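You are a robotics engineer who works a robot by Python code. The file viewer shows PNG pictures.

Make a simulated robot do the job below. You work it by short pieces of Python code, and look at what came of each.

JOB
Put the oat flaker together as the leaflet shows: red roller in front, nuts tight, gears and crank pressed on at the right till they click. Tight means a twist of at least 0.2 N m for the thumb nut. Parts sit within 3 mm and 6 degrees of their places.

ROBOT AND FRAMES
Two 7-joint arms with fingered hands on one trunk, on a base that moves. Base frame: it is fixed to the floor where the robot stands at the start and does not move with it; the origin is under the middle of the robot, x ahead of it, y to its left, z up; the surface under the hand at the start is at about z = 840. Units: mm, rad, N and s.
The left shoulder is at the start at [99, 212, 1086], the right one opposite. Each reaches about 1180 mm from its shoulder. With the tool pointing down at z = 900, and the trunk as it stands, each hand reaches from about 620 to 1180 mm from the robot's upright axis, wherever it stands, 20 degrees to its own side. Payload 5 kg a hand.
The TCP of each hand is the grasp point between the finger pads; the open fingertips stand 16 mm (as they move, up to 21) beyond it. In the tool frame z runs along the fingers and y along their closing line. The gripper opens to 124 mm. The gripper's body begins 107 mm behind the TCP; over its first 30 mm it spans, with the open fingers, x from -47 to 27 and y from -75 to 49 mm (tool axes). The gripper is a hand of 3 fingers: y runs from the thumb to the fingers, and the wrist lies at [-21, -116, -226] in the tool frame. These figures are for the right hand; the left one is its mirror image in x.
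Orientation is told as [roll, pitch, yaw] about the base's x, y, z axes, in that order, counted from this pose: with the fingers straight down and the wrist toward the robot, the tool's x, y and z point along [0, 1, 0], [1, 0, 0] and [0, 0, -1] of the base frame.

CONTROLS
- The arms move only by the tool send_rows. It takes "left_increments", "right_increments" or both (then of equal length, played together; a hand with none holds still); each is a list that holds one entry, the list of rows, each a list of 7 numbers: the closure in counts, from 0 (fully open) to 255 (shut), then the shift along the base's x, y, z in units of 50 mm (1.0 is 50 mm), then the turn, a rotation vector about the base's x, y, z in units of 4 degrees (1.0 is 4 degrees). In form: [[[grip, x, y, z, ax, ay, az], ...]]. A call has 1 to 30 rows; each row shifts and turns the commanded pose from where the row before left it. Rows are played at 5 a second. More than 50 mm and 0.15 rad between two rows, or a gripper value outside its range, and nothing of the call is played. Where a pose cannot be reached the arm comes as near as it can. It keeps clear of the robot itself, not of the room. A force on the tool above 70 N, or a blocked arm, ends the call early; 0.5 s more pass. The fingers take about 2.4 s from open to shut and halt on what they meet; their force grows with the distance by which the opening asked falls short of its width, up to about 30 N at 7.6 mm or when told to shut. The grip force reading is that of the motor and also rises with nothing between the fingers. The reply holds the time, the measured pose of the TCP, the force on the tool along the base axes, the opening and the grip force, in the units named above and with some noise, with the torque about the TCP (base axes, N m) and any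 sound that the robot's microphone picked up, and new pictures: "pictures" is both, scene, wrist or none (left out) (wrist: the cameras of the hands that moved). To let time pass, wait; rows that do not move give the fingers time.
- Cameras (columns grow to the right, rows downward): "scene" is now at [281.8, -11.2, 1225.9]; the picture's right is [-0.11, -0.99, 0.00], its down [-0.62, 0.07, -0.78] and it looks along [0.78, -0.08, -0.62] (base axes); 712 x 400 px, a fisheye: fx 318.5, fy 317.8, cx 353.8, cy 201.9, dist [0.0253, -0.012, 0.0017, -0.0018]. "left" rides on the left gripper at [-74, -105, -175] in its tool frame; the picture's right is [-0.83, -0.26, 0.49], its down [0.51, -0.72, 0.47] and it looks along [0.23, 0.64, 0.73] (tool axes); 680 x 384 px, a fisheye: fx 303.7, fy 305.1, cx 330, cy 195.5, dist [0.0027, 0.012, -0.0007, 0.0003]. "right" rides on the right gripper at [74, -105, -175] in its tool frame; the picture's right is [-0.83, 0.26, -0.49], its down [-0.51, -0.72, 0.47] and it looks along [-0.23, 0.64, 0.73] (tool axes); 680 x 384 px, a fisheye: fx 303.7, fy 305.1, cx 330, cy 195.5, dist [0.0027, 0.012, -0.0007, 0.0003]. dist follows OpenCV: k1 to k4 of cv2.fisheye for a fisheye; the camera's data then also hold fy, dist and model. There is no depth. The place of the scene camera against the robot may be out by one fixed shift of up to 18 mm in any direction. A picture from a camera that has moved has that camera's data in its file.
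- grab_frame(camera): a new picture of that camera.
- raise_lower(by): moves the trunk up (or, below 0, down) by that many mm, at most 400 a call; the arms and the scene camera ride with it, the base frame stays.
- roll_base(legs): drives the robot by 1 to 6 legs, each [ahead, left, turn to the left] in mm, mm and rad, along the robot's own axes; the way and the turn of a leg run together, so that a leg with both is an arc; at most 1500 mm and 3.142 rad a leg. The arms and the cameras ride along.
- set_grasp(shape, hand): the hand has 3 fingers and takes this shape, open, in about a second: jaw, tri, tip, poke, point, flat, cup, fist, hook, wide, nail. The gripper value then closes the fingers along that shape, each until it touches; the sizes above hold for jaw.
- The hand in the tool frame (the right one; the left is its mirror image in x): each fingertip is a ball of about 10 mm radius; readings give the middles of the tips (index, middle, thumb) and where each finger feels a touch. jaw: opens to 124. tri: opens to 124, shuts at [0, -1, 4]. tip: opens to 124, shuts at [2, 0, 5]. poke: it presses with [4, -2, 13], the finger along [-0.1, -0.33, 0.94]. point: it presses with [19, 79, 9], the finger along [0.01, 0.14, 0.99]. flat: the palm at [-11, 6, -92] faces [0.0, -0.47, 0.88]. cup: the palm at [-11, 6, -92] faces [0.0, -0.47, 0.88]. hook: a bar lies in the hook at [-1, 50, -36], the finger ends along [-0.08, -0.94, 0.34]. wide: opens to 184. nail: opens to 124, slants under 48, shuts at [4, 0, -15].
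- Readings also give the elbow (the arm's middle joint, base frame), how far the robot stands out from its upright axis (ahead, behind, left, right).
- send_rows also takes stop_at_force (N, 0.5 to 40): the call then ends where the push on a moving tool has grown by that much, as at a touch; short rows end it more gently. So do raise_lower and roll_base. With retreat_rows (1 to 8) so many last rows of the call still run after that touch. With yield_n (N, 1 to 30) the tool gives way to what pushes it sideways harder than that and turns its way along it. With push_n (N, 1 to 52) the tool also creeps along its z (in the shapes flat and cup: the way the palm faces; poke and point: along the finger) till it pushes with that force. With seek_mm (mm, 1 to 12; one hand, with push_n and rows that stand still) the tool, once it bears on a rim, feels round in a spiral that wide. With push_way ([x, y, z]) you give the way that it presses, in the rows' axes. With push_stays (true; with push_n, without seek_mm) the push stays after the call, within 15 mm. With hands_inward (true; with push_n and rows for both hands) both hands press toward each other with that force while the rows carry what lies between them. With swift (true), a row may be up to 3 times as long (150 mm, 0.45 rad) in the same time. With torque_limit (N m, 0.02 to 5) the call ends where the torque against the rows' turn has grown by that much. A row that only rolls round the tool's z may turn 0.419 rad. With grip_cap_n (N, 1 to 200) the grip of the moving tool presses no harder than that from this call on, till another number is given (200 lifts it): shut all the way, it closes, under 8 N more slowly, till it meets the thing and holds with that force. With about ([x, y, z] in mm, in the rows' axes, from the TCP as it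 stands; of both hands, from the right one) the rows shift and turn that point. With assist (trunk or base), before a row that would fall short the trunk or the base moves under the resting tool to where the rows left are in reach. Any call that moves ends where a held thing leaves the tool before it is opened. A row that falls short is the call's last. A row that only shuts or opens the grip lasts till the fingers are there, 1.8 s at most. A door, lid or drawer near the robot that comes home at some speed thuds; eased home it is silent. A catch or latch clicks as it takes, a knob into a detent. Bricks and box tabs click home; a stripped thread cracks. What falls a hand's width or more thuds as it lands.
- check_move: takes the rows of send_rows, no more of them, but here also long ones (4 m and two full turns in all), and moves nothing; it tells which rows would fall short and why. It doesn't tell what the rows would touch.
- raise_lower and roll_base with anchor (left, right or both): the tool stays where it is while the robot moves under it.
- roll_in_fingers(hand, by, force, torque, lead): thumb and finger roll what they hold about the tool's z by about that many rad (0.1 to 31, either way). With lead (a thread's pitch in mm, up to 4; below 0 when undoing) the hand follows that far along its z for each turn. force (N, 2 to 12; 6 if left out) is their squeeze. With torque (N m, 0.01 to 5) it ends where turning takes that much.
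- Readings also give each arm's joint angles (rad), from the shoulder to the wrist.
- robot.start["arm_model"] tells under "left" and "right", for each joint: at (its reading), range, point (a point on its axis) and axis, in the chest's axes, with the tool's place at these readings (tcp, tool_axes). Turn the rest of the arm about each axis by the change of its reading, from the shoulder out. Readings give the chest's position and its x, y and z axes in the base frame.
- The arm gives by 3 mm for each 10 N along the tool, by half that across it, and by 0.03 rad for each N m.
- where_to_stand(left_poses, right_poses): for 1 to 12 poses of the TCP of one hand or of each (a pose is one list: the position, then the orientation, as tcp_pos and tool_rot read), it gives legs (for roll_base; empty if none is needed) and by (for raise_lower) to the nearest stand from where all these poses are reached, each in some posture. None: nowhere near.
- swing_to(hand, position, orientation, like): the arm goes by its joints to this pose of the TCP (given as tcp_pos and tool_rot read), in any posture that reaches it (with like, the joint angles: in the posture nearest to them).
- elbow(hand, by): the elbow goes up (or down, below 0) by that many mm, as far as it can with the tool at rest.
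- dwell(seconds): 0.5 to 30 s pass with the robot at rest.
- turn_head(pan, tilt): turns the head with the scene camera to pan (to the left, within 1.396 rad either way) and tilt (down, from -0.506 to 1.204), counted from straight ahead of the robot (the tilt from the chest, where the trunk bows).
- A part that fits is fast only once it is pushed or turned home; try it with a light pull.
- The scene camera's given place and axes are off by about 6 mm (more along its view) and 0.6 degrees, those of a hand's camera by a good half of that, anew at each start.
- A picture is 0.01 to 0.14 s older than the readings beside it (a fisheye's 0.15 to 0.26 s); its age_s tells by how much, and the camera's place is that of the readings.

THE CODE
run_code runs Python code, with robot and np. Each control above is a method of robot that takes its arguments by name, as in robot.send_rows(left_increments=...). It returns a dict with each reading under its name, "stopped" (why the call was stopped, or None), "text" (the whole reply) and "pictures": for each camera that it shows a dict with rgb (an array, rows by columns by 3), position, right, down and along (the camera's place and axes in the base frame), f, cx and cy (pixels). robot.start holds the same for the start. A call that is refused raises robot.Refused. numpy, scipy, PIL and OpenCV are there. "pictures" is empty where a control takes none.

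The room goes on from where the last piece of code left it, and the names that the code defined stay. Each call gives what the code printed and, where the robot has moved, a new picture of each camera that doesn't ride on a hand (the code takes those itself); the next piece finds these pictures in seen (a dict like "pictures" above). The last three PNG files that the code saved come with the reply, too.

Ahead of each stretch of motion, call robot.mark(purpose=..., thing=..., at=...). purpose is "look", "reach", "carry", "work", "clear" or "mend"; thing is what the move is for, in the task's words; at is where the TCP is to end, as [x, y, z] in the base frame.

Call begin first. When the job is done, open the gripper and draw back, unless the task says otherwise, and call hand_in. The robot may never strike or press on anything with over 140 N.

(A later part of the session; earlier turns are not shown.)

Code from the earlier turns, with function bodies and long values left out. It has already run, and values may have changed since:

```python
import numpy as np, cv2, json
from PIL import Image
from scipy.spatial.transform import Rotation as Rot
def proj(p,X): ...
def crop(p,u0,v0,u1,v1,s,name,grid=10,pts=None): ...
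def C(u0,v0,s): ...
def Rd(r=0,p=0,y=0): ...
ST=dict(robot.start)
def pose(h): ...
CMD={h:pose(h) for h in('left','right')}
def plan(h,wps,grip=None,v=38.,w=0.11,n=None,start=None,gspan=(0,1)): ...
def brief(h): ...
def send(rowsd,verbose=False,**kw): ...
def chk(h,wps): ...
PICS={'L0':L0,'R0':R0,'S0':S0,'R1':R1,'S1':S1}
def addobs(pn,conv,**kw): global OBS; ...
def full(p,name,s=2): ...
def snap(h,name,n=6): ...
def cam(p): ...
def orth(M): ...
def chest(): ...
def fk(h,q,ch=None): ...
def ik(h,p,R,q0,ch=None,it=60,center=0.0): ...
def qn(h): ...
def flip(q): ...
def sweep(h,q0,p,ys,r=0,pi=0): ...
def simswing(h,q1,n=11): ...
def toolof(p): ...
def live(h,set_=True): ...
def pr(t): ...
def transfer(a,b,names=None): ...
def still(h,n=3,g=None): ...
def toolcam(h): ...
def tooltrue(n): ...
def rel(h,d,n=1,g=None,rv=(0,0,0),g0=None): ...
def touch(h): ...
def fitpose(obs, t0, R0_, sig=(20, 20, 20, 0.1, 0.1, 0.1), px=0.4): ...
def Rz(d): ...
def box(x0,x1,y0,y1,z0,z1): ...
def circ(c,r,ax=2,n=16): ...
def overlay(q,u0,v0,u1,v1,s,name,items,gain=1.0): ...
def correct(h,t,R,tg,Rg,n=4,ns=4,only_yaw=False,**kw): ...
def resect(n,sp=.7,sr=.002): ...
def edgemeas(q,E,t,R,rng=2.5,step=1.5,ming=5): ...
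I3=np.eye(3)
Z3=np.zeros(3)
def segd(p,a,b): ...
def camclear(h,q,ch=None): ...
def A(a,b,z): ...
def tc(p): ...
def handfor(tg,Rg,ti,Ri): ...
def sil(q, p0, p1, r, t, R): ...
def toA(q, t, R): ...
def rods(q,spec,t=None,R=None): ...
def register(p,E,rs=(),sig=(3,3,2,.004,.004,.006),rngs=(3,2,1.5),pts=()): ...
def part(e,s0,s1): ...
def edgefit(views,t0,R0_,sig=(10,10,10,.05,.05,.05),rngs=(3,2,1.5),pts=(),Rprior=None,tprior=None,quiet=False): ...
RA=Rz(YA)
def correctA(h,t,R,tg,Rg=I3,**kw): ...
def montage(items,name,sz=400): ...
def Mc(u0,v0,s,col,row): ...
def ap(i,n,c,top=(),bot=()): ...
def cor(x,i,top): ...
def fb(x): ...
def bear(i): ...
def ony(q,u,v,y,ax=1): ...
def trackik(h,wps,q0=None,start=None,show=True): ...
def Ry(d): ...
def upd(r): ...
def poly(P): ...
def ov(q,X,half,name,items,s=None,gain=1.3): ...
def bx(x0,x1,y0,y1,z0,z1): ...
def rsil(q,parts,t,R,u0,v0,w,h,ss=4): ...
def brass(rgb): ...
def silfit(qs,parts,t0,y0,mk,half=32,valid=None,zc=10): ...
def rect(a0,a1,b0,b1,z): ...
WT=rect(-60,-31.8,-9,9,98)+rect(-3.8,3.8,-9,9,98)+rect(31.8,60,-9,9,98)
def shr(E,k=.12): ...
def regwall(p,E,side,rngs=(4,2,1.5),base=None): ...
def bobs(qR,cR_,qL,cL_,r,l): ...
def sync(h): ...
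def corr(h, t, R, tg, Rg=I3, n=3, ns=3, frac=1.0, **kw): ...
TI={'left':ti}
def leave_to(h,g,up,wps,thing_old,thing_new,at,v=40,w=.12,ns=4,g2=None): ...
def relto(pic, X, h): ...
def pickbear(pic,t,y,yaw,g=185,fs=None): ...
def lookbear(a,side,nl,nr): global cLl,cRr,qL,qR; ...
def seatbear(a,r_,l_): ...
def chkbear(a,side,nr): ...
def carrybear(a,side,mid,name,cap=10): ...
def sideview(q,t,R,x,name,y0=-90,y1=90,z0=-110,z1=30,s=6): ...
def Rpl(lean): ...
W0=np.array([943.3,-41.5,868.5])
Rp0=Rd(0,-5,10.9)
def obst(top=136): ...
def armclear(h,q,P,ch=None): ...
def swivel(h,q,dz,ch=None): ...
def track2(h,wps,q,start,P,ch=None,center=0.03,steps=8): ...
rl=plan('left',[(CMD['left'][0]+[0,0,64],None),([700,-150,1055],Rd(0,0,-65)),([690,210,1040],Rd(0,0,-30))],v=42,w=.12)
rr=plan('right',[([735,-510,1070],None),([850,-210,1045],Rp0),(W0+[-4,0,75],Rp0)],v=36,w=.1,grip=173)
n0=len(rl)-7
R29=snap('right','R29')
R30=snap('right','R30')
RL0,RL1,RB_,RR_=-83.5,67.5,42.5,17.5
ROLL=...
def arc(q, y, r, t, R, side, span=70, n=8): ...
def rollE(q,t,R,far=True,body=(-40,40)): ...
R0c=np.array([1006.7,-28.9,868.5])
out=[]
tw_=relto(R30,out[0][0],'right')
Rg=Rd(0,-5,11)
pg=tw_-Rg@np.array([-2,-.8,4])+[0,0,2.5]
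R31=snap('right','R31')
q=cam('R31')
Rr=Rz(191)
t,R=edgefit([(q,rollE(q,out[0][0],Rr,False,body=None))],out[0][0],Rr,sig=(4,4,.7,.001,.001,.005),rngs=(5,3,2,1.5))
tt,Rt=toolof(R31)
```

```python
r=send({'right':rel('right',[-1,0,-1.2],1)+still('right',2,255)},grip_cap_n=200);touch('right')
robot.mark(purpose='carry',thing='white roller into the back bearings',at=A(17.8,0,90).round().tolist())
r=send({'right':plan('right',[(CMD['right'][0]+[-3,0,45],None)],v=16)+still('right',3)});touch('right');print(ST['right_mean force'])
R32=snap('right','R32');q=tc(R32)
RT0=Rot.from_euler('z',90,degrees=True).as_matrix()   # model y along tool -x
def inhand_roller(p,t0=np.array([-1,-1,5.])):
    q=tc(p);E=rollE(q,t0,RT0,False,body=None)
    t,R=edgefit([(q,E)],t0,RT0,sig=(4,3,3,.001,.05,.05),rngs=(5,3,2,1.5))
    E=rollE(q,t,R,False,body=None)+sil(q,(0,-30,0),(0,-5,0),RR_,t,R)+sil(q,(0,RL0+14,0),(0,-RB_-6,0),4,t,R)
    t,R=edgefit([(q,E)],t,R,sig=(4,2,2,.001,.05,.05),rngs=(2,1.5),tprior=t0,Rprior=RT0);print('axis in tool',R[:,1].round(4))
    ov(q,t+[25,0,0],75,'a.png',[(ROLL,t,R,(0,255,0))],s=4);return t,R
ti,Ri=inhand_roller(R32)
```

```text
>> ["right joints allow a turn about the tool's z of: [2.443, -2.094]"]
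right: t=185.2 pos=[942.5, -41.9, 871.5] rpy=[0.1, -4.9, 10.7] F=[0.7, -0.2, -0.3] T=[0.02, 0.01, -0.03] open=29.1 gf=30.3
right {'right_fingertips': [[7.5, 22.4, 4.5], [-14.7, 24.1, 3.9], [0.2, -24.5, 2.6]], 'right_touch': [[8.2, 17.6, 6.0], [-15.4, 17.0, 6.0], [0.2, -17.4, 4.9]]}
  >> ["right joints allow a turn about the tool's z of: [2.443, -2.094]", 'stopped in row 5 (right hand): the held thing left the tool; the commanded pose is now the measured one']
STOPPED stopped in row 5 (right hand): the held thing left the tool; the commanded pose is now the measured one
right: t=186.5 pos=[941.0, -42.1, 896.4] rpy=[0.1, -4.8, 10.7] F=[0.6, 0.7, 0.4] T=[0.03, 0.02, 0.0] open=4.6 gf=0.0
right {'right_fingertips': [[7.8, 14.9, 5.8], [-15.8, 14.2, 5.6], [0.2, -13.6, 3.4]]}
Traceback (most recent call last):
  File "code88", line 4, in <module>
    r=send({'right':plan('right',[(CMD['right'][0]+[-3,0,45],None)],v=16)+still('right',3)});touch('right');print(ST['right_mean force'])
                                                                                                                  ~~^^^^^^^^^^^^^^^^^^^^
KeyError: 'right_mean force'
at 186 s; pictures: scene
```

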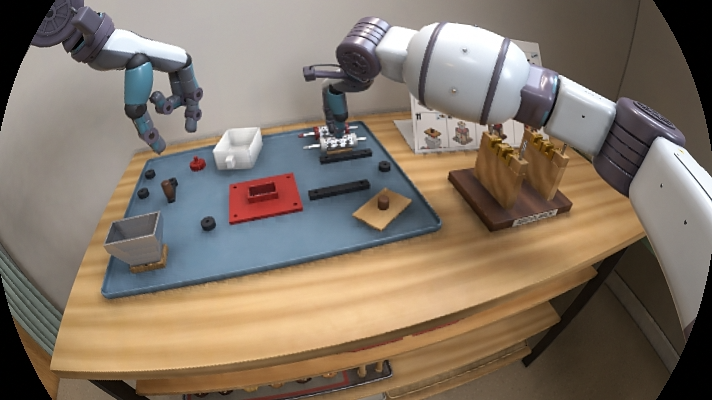

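```python
r=upd(robot.dwell(seconds=.5));brief('right');touch('right')
R32=snap('right','R32');full(R32,'a.png');q=cam('R32');Rr=Rz(191)
t,R=edgefit([(q,rollE(q,out[0][0],Rr,False,body=None))],out[0][0],Rr,sig=(4,4,.7,.001,.001,.02),rngs=(5,3,2,1.5));tt,Rt=toolof(R32);print('in tool',(Rt.T@(t-tt)).round(1))
ov(q,t+[-5,25,0],75,'b.png',[(ROLL,t,R,(0,255,0))],s=4)
```

```text
right: t=187.0 pos=[940.8, -42.1, 896.4] rpy=[0.1, -4.8, 10.8] F=[-0.6, 0.1, -0.3] T=[-0.01, 0.02, -0.03] open=0.0 gf=30.6
right {'right_fingertips': [[7.6, 5.1, 5.1], [-16.1, 7.3, 4.0], [-0.4, -6.8, 3.7]]}
efit t [943.  -43.2 866.4] eul [   0.      0.   -168.08] sd [0.77 0.3  0.68] [0.06 0.06 0.83] n 50 med 0.28
in tool [-0.2 -1.1 29.2]
b.png u0,v0,s 210 181 4
at 187 s; pictures: scene, a.png, b.png
```

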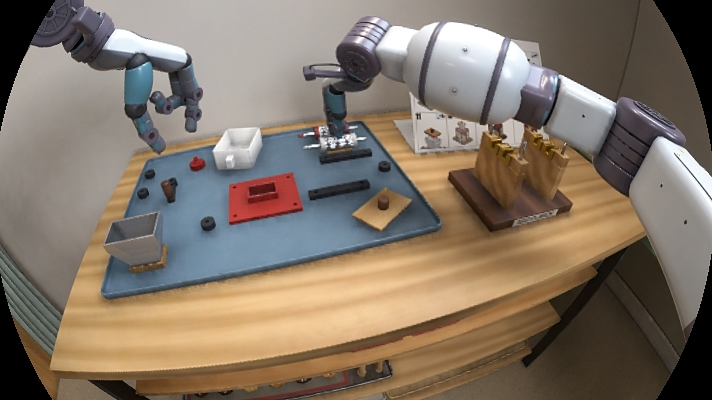

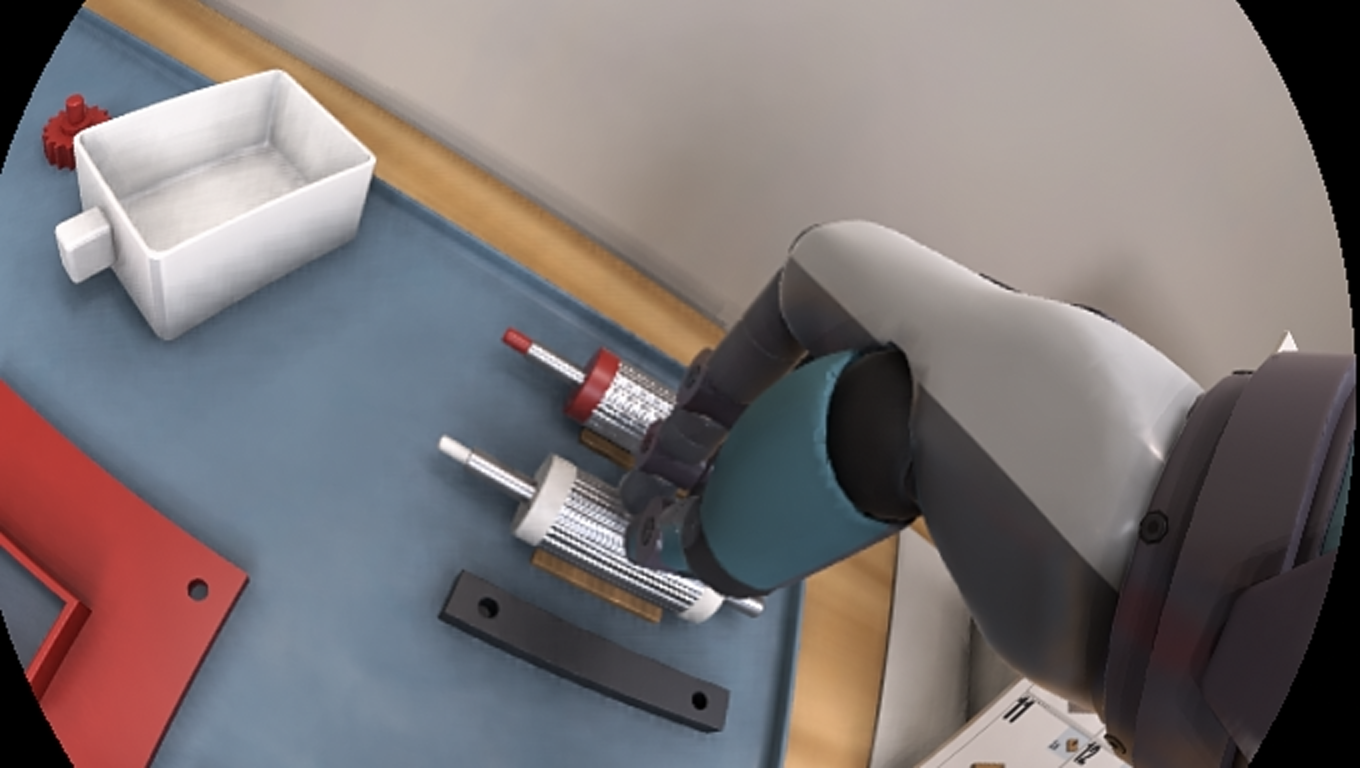

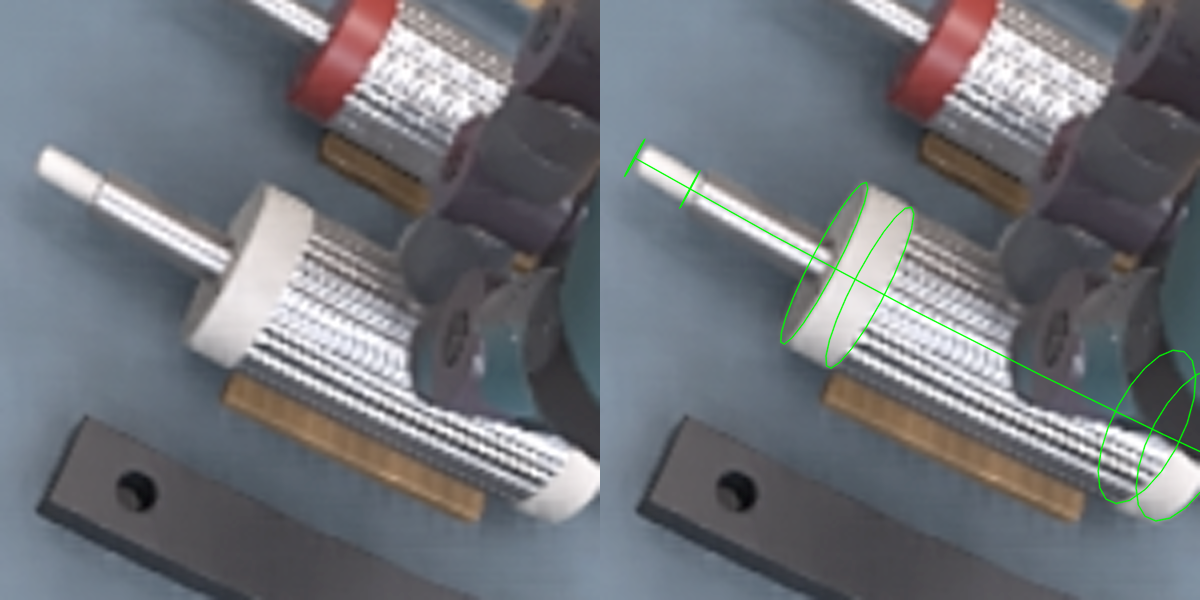

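```python
def tipview(n,h,pic_h=None,half=22,sz=400):
    q=cam(n);st=PICS[pic_h or n]['st'];tips=np.array(st[h+'_fingertips'])
    if q['name']==h:q=tc(PICS[n]);X=tips
    else:t,R=toolof(PICS[pic_h]);t=(t+st[h+'_tcp_pos'])/2;X=t+tips@R.T
    return q,X
ims=[]
for n,h,ph,i in[('L17','left',None,0),('R31','right',None,0),('L14','right','R12',0),('L14','right','R12',2),('R12','left','L14',2),('R16','left','L18',2)]:
    q,X=tipview(n,h,ph);u,v=proj(q,X[i]);u0,v0=int(u)-25,max(0,int(v)-25)
    im=cv2.resize(q['rgb'][v0:v0+50,u0:u0+50],(400,400),interpolation=cv2.INTER_CUBIC);im=np.clip(255*(im/255.)**.6,0,255).astype(np.uint8).copy()
    rr=10/np.linalg.norm(X[i]-q['position'])*304*8;c=(int((u-u0+.5)*8),int((v-v0+.5)*8));cv2.circle(im,c,int(rr),(0,255,0),1);cv2.drawMarker(im,c,(0,255,0),0,8)
    cv2.putText(im,f'{n} {h} {i}',(4,14),0,.5,(255,255,0),1);ims.append(im)
Image.fromarray(np.vstack([np.hstack(ims[:3]),np.hstack(ims[3:])])).save('a.png')
```

```text
at 187 s; pictures: a.png
```

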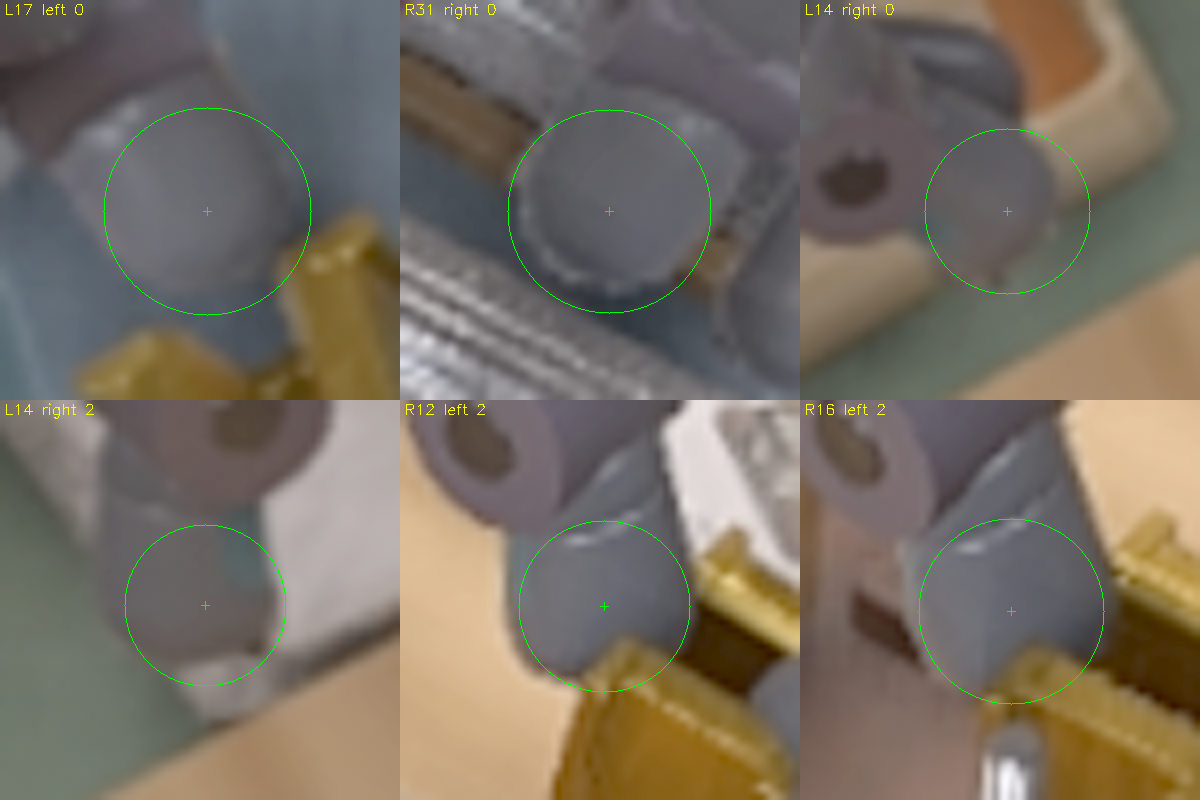

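```python
robot.mark(purpose='mend',thing='white roller, deeper grip',at=[942,-42,865])
CMD['right']=sync('right');tw_=relto(R32,t,'right');print(tw_)
Rg=Rd(0,-4,11.2);pg=tw_-Rg@np.array([-2,-.8,2]);pg[2]=864.5+(CMD['right'][0][2]-pose('right')[0][2]);print(pg)
r=send({'right':still('right',1,176)})
r=send({'right':plan('right',[(pg+[-.8,0,20],Rg),(pg,Rg)],v=7)+still('right',1)},stop_at_force=6);touch('right');print(armclear('right',qn('right'),obst()))
```

```text
[942.58725006 -42.62072498 866.79822634]
[942.84477789 -40.53090392 864.09322401]
  >> ["right joints allow a turn about the tool's z of: [2.443, -2.094]"]
right: t=188.2 pos=[940.7, -42.0, 896.4] rpy=[0.1, -4.8, 10.8] F=[-0.2, -0.3, 0.2] T=[-0.04, -0.02, -0.03] open=37.4 gf=0.1
DEV right [-0.7  1.8  3.9] 0.013
  >> ["right joints allow a turn about the tool's z of: [2.269, -1.92]"]
right: t=190.5 pos=[942.1, -38.7, 868.0] rpy=[-0.3, -4.6, 11.0] F=[-4.0, 1.0, 4.2] T=[-0.04, -0.24, 0.0] open=37.8 gf=0.0
right {'right_fingertips': [[7.6, 28.9, 5.0], [-17.1, 26.9, 4.4], [-0.2, -30.1, 3.9]], 'right_touch': [None, [-15.7, 51.8, 0.2], None]}
27.499508034808315
at 191 s; pictures: scene
```

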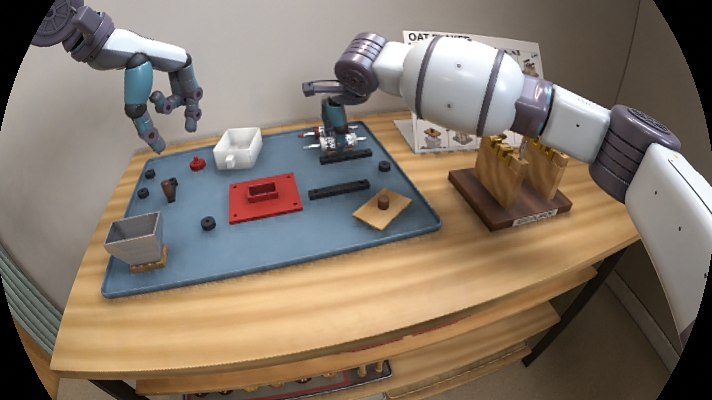

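```python
r=send({'right':rel('right',[-1.5,-.5,0],2,g=185)+still('right',3,185)},stop_at_force=8);touch('right');print(ST.get('right_mean force'))
```

```text
DEV right [1.3 1.1 3.3] 0.012
  >> ["right joints allow a turn about the tool's z of: [2.269, -1.92]"]
right: t=192.0 pos=[942.6, -39.9, 867.4] rpy=[-0.3, -4.5, 10.9] F=[-0.7, 0.2, 2.9] T=[-0.01, -0.17, -0.01] open=32.8 gf=0.1
right {'right_fingertips': [[7.6, 26.7, 5.4], [-15.7, 25.9, 5.0], [-0.3, -28.8, 3.9]], 'right_touch': [None, [-16.1, 50.6, -0.5], None]}
[-0.75, -0.1, 2.98]
at 192 s; pictures: scene
```

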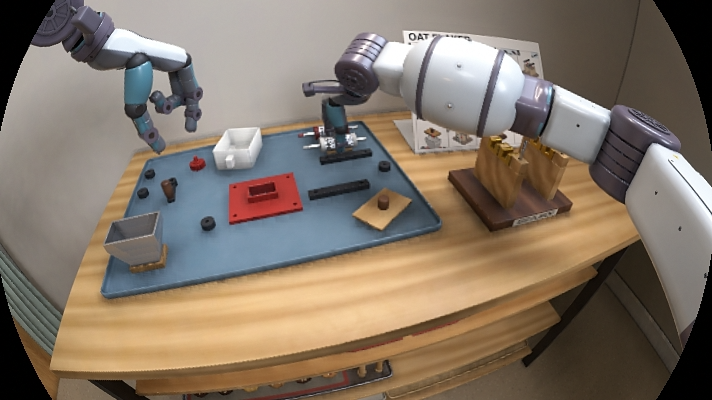

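```python
p,Q=CMD['right'];piv=Q@np.array([0,26,5.]);dR=Rz(11)@Ry(-4.5)@Rz(-11)
p2=p+piv-dR@piv+[-1,0,1.0]
r=send({'right':plan('right',[(p2,dR@Q)],n=3,grip=190)+still('right',2,190)},stop_at_force=7);touch('right');print(ST.get('right_mean force'))
r=send({'right':still('right',2,255)},grip_cap_n=18);touch('right');print(ST.get('right_mean force'))
```

```text
DEV right [0.9 2.5 3.3] 0.008
  >> ["right joints allow a turn about the tool's z of: [2.618, -2.269]"]
right: t=193.5 pos=[941.1, -38.6, 866.3] rpy=[-0.2, -8.1, 11.1] F=[2.0, -0.9, 4.3] T=[-0.02, 0.19, 0.04] open=31.7 gf=0.1
right {'right_fingertips': [[8.3, 25.5, 4.6], [-16.2, 27.8, 5.1], [-0.1, -27.2, 3.9]], 'right_touch': [[7.8, 18.0, 3.6], [-16.2, 18.1, 3.4], [4.2, -30.7, 15.9]]}
[1.55, -0.24, 3.9]
DEV right [-0.7  1.   2.4] 0.008
  >> ["right joints allow a turn about the tool's z of: [2.618, -2.269]"]
right: t=194.4 pos=[939.5, -40.1, 865.4] rpy=[-0.2, -8.1, 11.1] F=[2.3, 0.8, 2.5] T=[0.01, 0.13, -0.04] open=31.8 gf=17.8
right {'right_fingertips': [[8.8, 25.4, 6.1], [-15.4, 25.7, 5.3], [0.6, -23.9, 3.3]], 'right_touch': [[8.4, 19.1, 4.3], [-14.4, 19.3, 3.9], [1.0, -17.5, 5.0]]}
[1.7, 0.05, 3.25]
at 194 s; pictures: scene
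```

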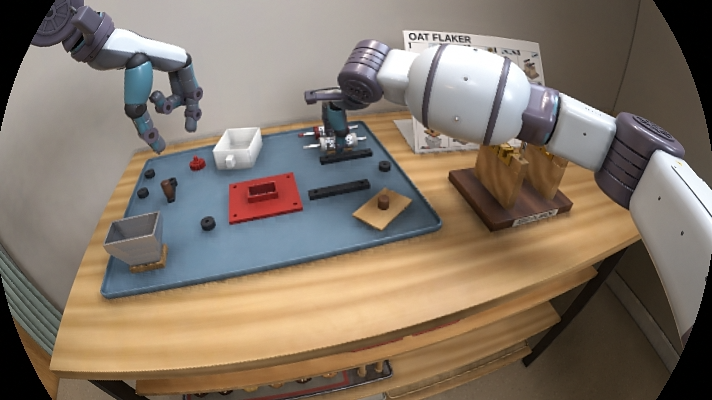

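```python
robot.mark(purpose='carry',thing='white roller into the back bearings',at=A(17.8,0,90).round().tolist())
r=send({'right':plan('right',[(CMD['right'][0]+[0,0,32],None)],n=7)+still('right',3)});touch('right');print(ST.get('right_mean force'))
R33=snap('right','R33')
RT0=Rot.from_euler('z',90,degrees=True).as_matrix()   # model y along tool -x
def inhand_roller(p,t0=np.array([-1,0,1.])):
    q=tc(p);E=rollE(q,t0,RT0,False,body=None)
    t,R=edgefit([(q,E)],t0,RT0,sig=(4,3,3,.001,.05,.05),rngs=(6,3,2,1.5))
    E=rollE(q,t,R,False,body=None)+sil(q,(0,-30,0),(0,-5,0),RR_,t,R)+sil(q,(0,RL0+14,0),(0,-RB_-6,0),4,t,R)
    t,R=edgefit([(q,E)],t,R,sig=(4,2,2,.001,.05,.05),rngs=(2,1.5),tprior=t0,Rprior=RT0);print('axis in tool',R[:,1].round(4))
    ov(q,t+[25,0,0],75,'a.png',[(ROLL,t,R,(0,255,0))],s=4);return t,R
ti,Ri=inhand_roller(R33)
```

```text
>> ["right joints allow a turn about the tool's z of: [2.618, -2.269]"]
right: t=197.2 pos=[939.3, -40.1, 895.1] rpy=[-0.2, -8.2, 11.0] F=[0.4, 0.3, -5.4] T=[0.0, 0.02, -0.01] open=29.7 gf=18.5
right {'right_fingertips': [[9.7, 25.2, 5.1], [-14.9, 25.6, 5.1], [0.1, -25.5, 3.0]], 'right_touch': [[9.0, 17.8, 4.6], [-14.8, 18.5, 4.1], [0.0, -16.4, 4.3]]}
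[-0.14, 0.04, -5.65]
efit t [-3.1  1.7  0.4] eul [-0.35 -0.   88.64] sd [0.79 1.07 1.77] [0.06 1.85 1.2 ] n 54 med 0.21
efit t [-2.8  0.9 -0.3] eul [-0.11 -0.   88.55] sd [0.84 0.85 1.39] [0.06 1.85 1.13] n 118 med 0.34
axis in tool [-0.9997  0.0253 -0.0019]
a.png u0,v0,s 230 167 4
at 197 s; pictures: scene, a.png
```

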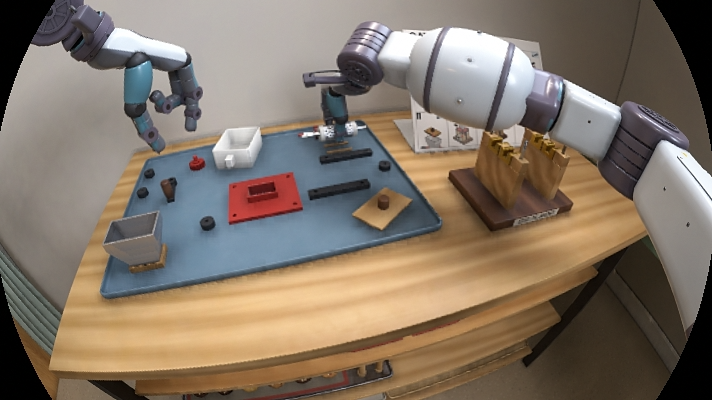

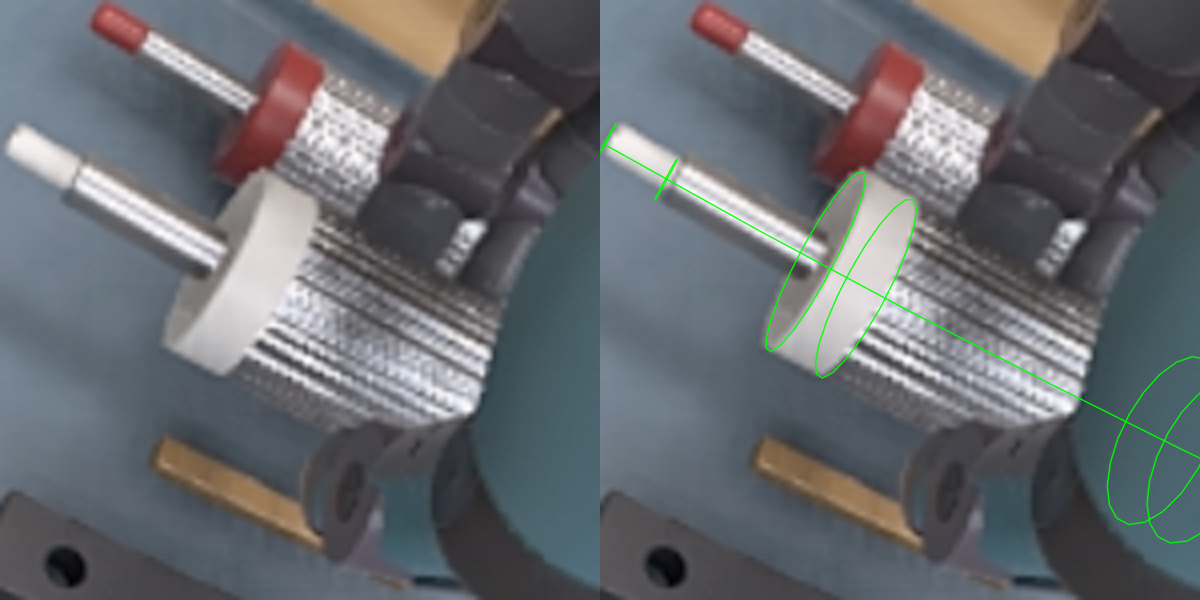

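```python
r=send({'right':plan('right',[(CMD['right'][0]+[0,0,6],None)],n=3)+still('right',5)},grip_cap_n=30);touch('right');print(ST.get('right_mean force'))
R34=snap('right','R34');ti,Ri=inhand_roller(R34,ti)
```

```text
>> ["right joints allow a turn about the tool's z of: [2.618, -2.269]"]
right: t=198.8 pos=[940.3, -40.6, 902.0] rpy=[-0.2, -8.2, 11.0] F=[-0.1, 0.1, -5.7] T=[-0.01, 0.04, 0.0] open=26.2 gf=29.8
right {'right_fingertips': [[9.5, 24.3, 5.1], [-15.8, 24.0, 5.1], [0.1, -24.6, 4.8]], 'right_touch': [[8.7, 17.7, 3.6], [-16.7, 18.3, 4.3], [-0.3, -17.5, 4.4]]}
[-0.16, -0.13, -5.76]
efit t [-2.1  0.7 -1.9] eul [-0.24 -0.   88.45] sd [0.8  1.07 1.79] [0.06 1.81 1.19] n 56 med 0.18
efit t [-3.   1.1  0.5] eul [-1.01 -0.   89.43] sd [0.82 0.92 1.4 ] [0.06 1.85 1.15] n 115 med 0.34
axis in tool [-0.9998  0.01   -0.0177]
a.png u0,v0,s 230 168 4
at 199 s; pictures: scene, a.png
```

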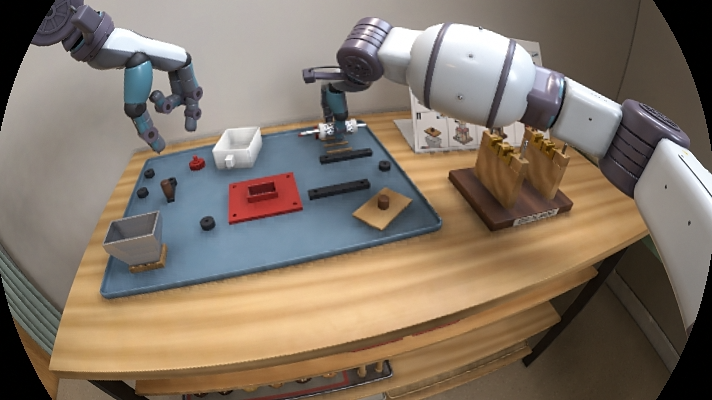

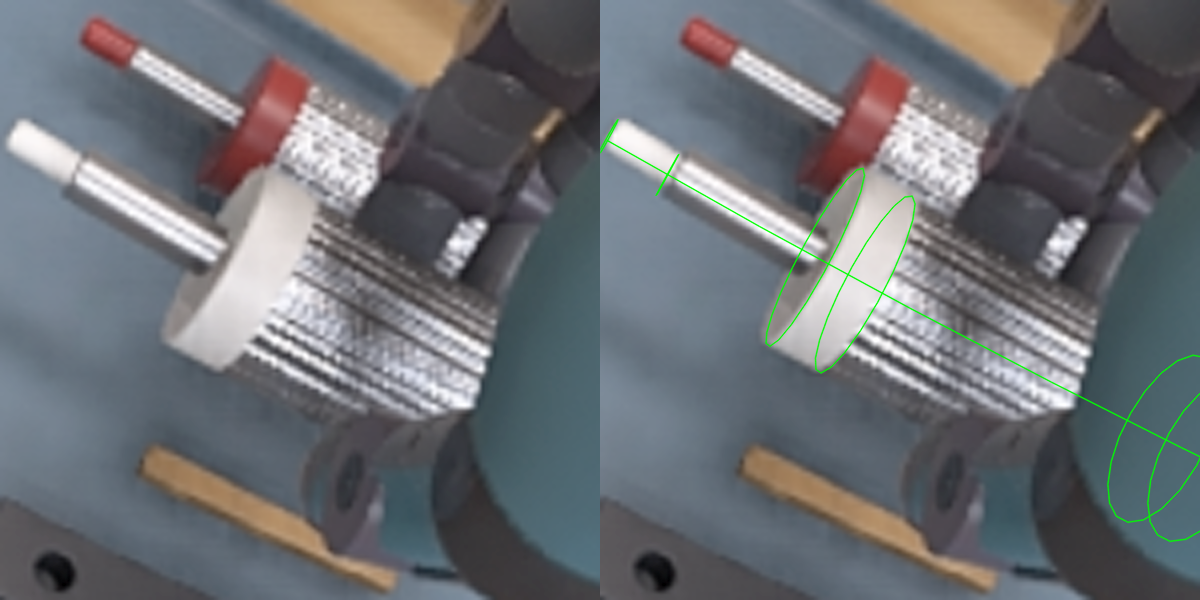

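```python
ti=np.array([-2.8,.9,-.5]);TI['right']=ti
Rh=Rpl(28);ph=A(17.8,0,116)-Rh@ti;p0=CMD['right'][0]
wp=[(p0+[-8,-3,55],Rd(0,-5,20)),([880,-110,1020],Rd(0,0,65)),([810,-240,1060],Rd(0,8,125)),(ph+[0,15,55],Rz(-10)@Rh),(ph,Rh)]
r=chk('right',wp)
if r['every row is in reach'] is not None and 'short' not in r['text']:
    r=send({'right':plan('right',wp,v=22,w=.095)+still('right',4)});touch('right');print(ST.get('right_mean force'),qn('right'))
    R35=snap('right','R35');S9=snap('scene','S9');full(R35,'a.png');crop(S9,450,80,610,235,6,'b.png')
```

```text
every row is in reach
right fingertips at the last pose, as now bent (base frame): [[730.0, -393.0, 966.0], [725.0, -368.0, 966.0], [770.0, -378.0, 990.0]]
DEV right [-2.5  0.5  0.5] 0.006
  >> ["right joints allow a turn about the tool's z of: [4.363, -1.396]"]
DEV right [-1.1  2.3  0.3] 0.006
  >> ["right joints allow a turn about the tool's z of: [5.411, -0.524]"]
right: t=207.6 pos=[746.4, -379.8, 981.9] rpy=[-0.3, 28.0, -171.9] F=[-0.4, -0.8, -1.7] T=[0.12, 0.01, -0.03] open=25.7 gf=30.0
right {'right_fingertips': [[8.4, 26.0, 5.1], [-14.7, 24.8, 5.2], [0.4, -24.1, 4.3]], 'right_touch': [[8.9, 18.0, 4.9], [-15.2, 17.7, 4.0], [0.6, -16.7, 3.9]]}
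[0.28, -0.84, -2.02] [ 2.478  1.009 -1.634  1.658  1.817 -1.861 -2.609]
at 208 s; pictures: scene, a.png, b.png
```

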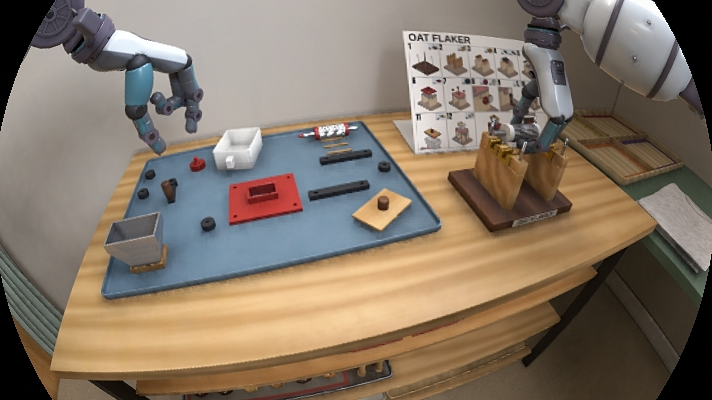

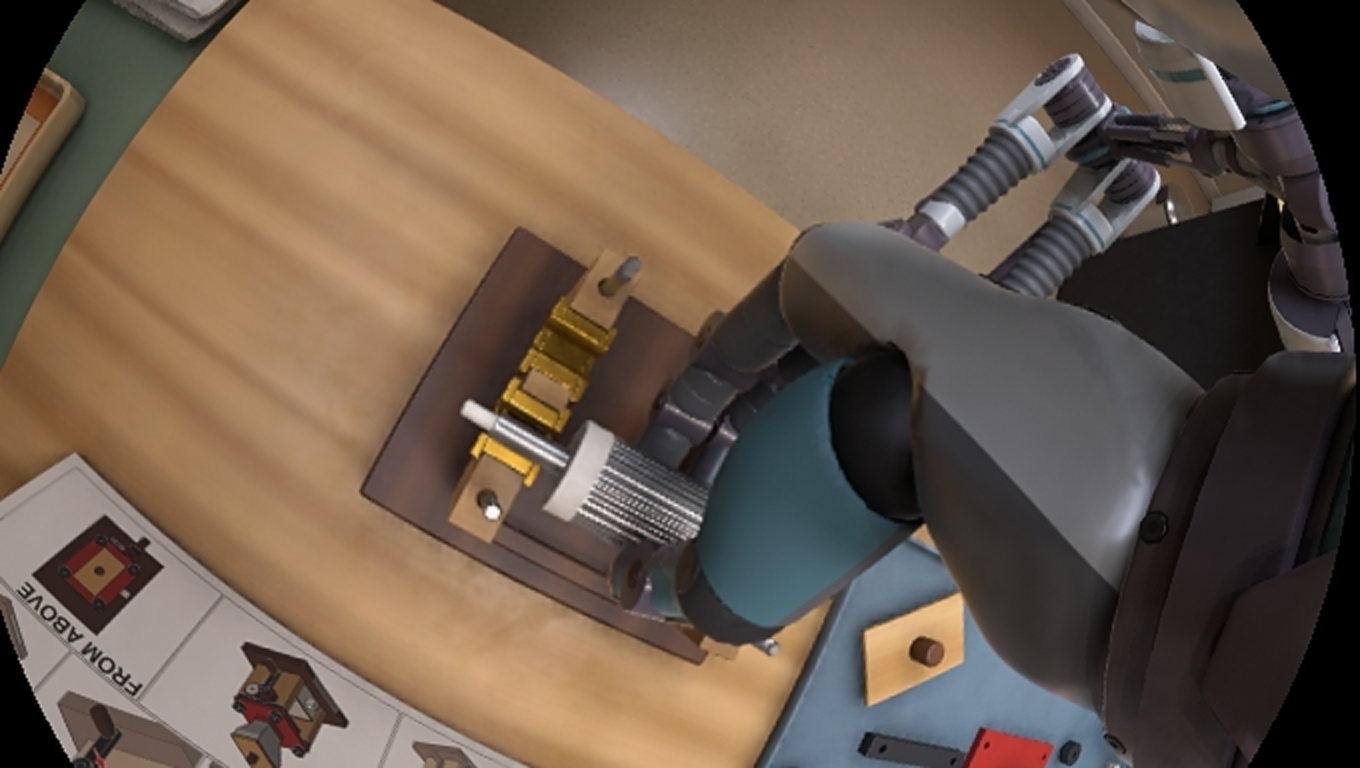

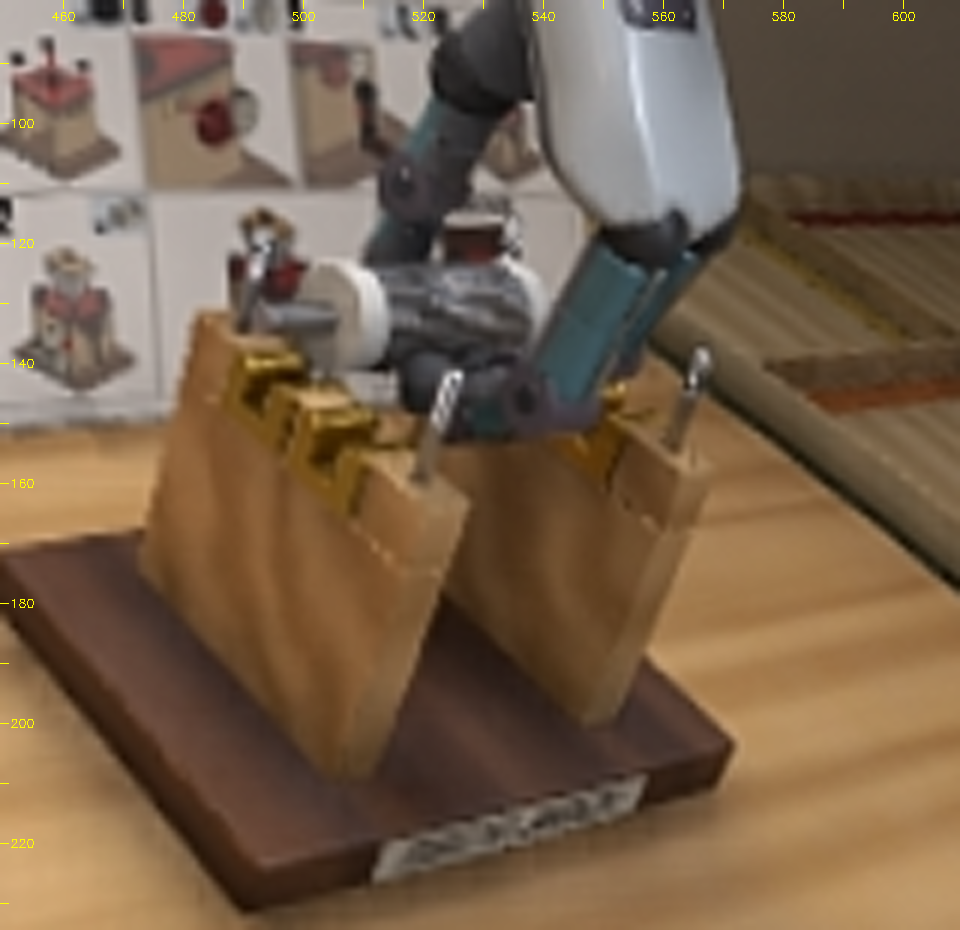

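```python
EWT=shr(rect(-60,-31.8,-9,9,98)+rect(31.8,60,-9,9,98)+rect(-3.8,3.8,-9,9,98))
qR=regwall('R35',EWT,-1)
addobs('S9',C(450,80,6),topNR=(701,353),topNL=(454,374),baseNL=(259,866),baseNR=(737,742))
transfer('S3','S9',['plFR','plFL','b1L','b1R','b2L','b2R','nutR','lid1','lid2','lid3','lid4','nutM','lfBL']);resect('S9',sp=1.5)
qS=toA(cam('S9'),A(0,-56,1.5),RA)
t0=np.array([17.8,56,114.5]);E=rollE(qR,t0,I3,False,body=None)
t,R=edgefit([(qR,E)],t0,I3,sig=(4,4,3,.03,.001,.05),rngs=(6,3,2,1.5))
E=rollE(qR,t,R,False,body=None)+sil(qR,(0,-30,0),(0,-5,0),RR_,t,R)+sil(qR,(0,RL0+14,0),(0,-RB_-6,0),4,t,R)
t,R=edgefit([(qR,E)],t,R,sig=(4,4,3,.03,.001,.05),rngs=(2,1.5),tprior=t0,Rprior=I3)
items=[(ROLL,t,R,(0,255,0)),(WT,Z3,I3,(0,255,255)),(WT,np.array([0,112,0]),I3,(0,255,255))]
ov(qR,[10,15,105],85,'a.png',items,s=4);ov(qS,[10,70,105],38,'b.png',items,s=8)
```

```text
efit t [ 734.9 -437.5  864.8] eul [-0.   0.   8.2] sd [0.39 0.4  0.71] [0.23 0.23 0.13] n 129 med 0.14
S9 adj [-0.4  0.7 -0. ] [ 0.0014  0.0008 -0.0001] maxres 135.6
efit t [ 21.1  58.5 115.1] eul [-0.11 -0.   -0.97] sd [0.46 0.67 1.96] [1.51 0.06 0.44] n 56 med 0.2
efit t [ 21.4  59.2 112.6] eul [ 0.14  0.   -1.2 ] sd [0.3  0.67 1.8 ] [1.53 0.06 0.31] n 95 med 0.34
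a.png u0,v0,s 200 132 4
b.png u0,v0,s 480 101 8
at 208 s; pictures: a.png, b.png
```

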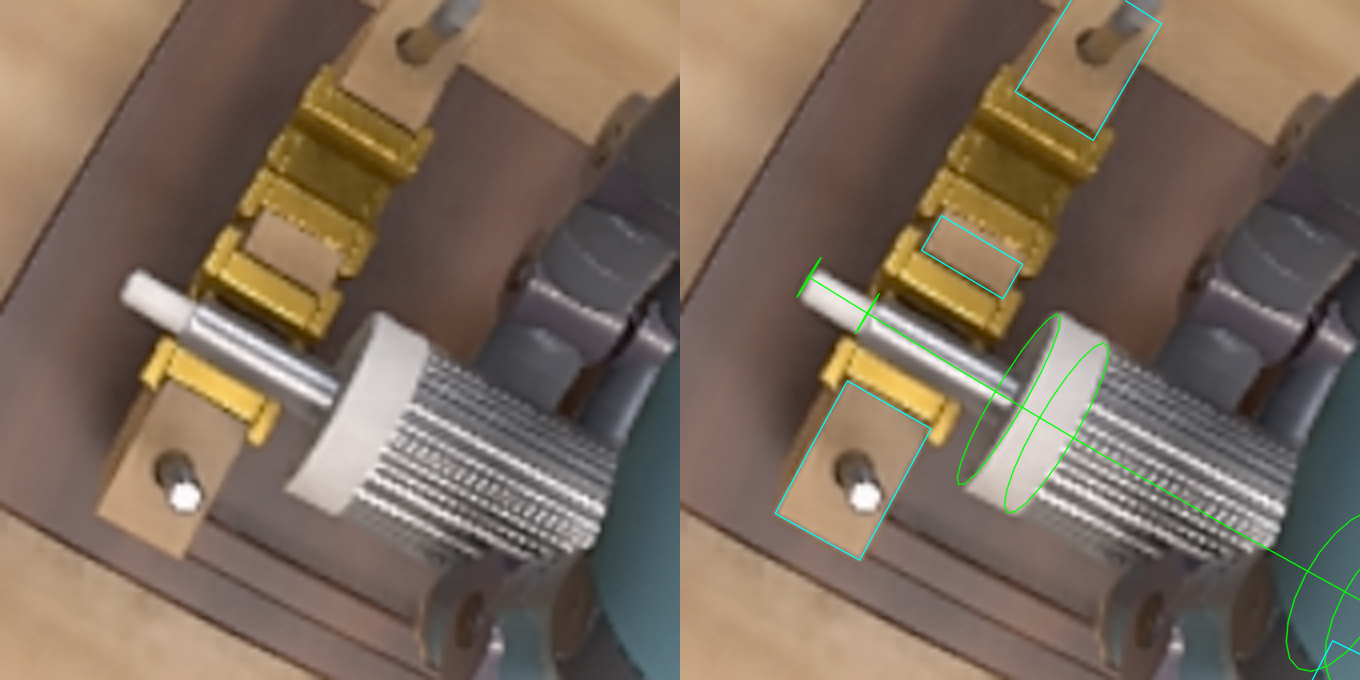

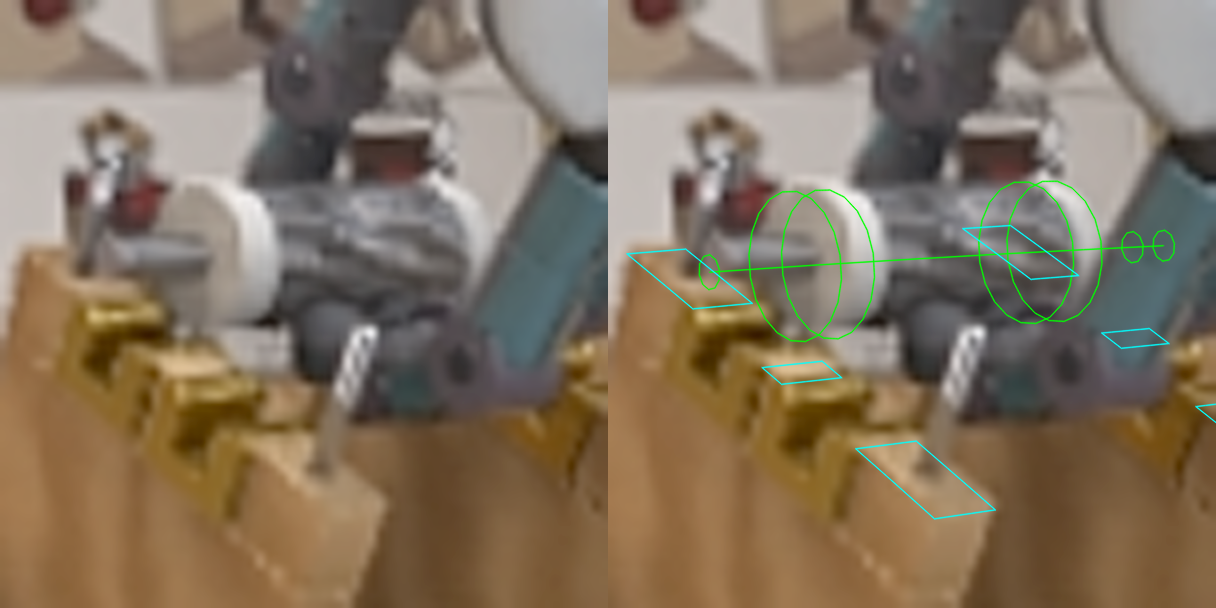

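```python
p,Q=CMD['right'];dR=Rz(1.2)
r=send({'right':plan('right',[(p+[0,0,3],None),(p+RA@np.array([-3.5,-3.5,2]),dR@Q)],n=4)+still('right',4)});touch('right');print(ST.get('right_mean force'))
def lookroll(n,ns,a,z):
    global qR,qS
    snap('right',n);snap('scene',ns);qR=regwall(n,EWT if a>0 else EWT[:8],-1)
    transfer('S3',ns,['plFR','plFL','b1L','b1R','b2L','b2R','nutR','lid1','lid2','lid3','lid4','nutM','lfBL','baseNL','baseNR']);resect(ns,sp=1.5);qS=toA(cam(ns),A(0,-56,1.5),RA)
    t0=np.array([a,56,z]);E=rollE(qR,t0,I3,False,body=None)
    t,R=edgefit([(qR,E)],t0,I3,sig=(4,4,2,.02,.001,.05),rngs=(6,3,2,1.5),quiet=True)
    E=rollE(qR,t,R,False,body=None)+sil(qR,(0,-30,0),(0,-5,0),RR_,t,R)+sil(qR,(0,RL0+14,0),(0,-RB_-6,0),4,t,R)
    ES_=arc(qS,RB_-10,RR_,t,R,1)+sil(qS,(0,RB_-9,0),(0,RB_-1,0),RR_,t,R)
    t,R=edgefit([(qR,E),(qS,ES_)],t,R,sig=(4,4,2,.02,.001,.05),rngs=(2.5,1.5),tprior=t0,Rprior=I3)
    items=[(ROLL,t,R,(0,255,0)),(WT,Z3,I3,(0,255,255)),(WT,np.array([0,112,0]),I3,(0,255,255))]
    ov(qR,[a-8,15,105],85,'a.png',items,s=4);ov(qS,[a-8,70,105],38,'b.png',items,s=8);return t,R
t,R=lookroll('R36','S10',17.8,116)
```

```text
DEV right [-1.4  1.5 -1.6] 0.006
  >> ["right joints allow a turn about the tool's z of: [5.411, -0.524]"]
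right: t=209.3 pos=[743.2, -384.6, 982.0] rpy=[0.1, 27.8, -170.7] F=[-0.1, -0.2, -5.8] T=[-0.04, 0.01, -0.01] open=25.5 gf=29.6
right {'right_fingertips': [[8.4, 26.0, 5.1], [-14.7, 24.8, 5.2], [0.1, -24.0, 3.8]], 'right_touch': [[8.8, 18.4, 5.2], [-15.4, 18.0, 3.9], [-0.2, -15.9, 3.9]]}
[0.24, 0.1, -5.9]
efit t [ 734.2 -438.   864.2] eul [-0.   -0.02  8.32] sd [0.39 0.4  0.7 ] [0.23 0.23 0.13] n 131 med 0.16
S10 adj [-0.9  0.6 -0.2] [ 0.0014  0.0015 -0.0016] maxres 135.5
efit t [ 16.4  55.1 114.8] eul [-0.06  0.    1.22] sd [0.3  0.52 0.86] [0.98 0.06 0.28] n 139 med 0.34
a.png u0,v0,s 203 140 4
b.png u0,v0,s 480 102 8
at 209 s; pictures: scene, a.png, b.png
```

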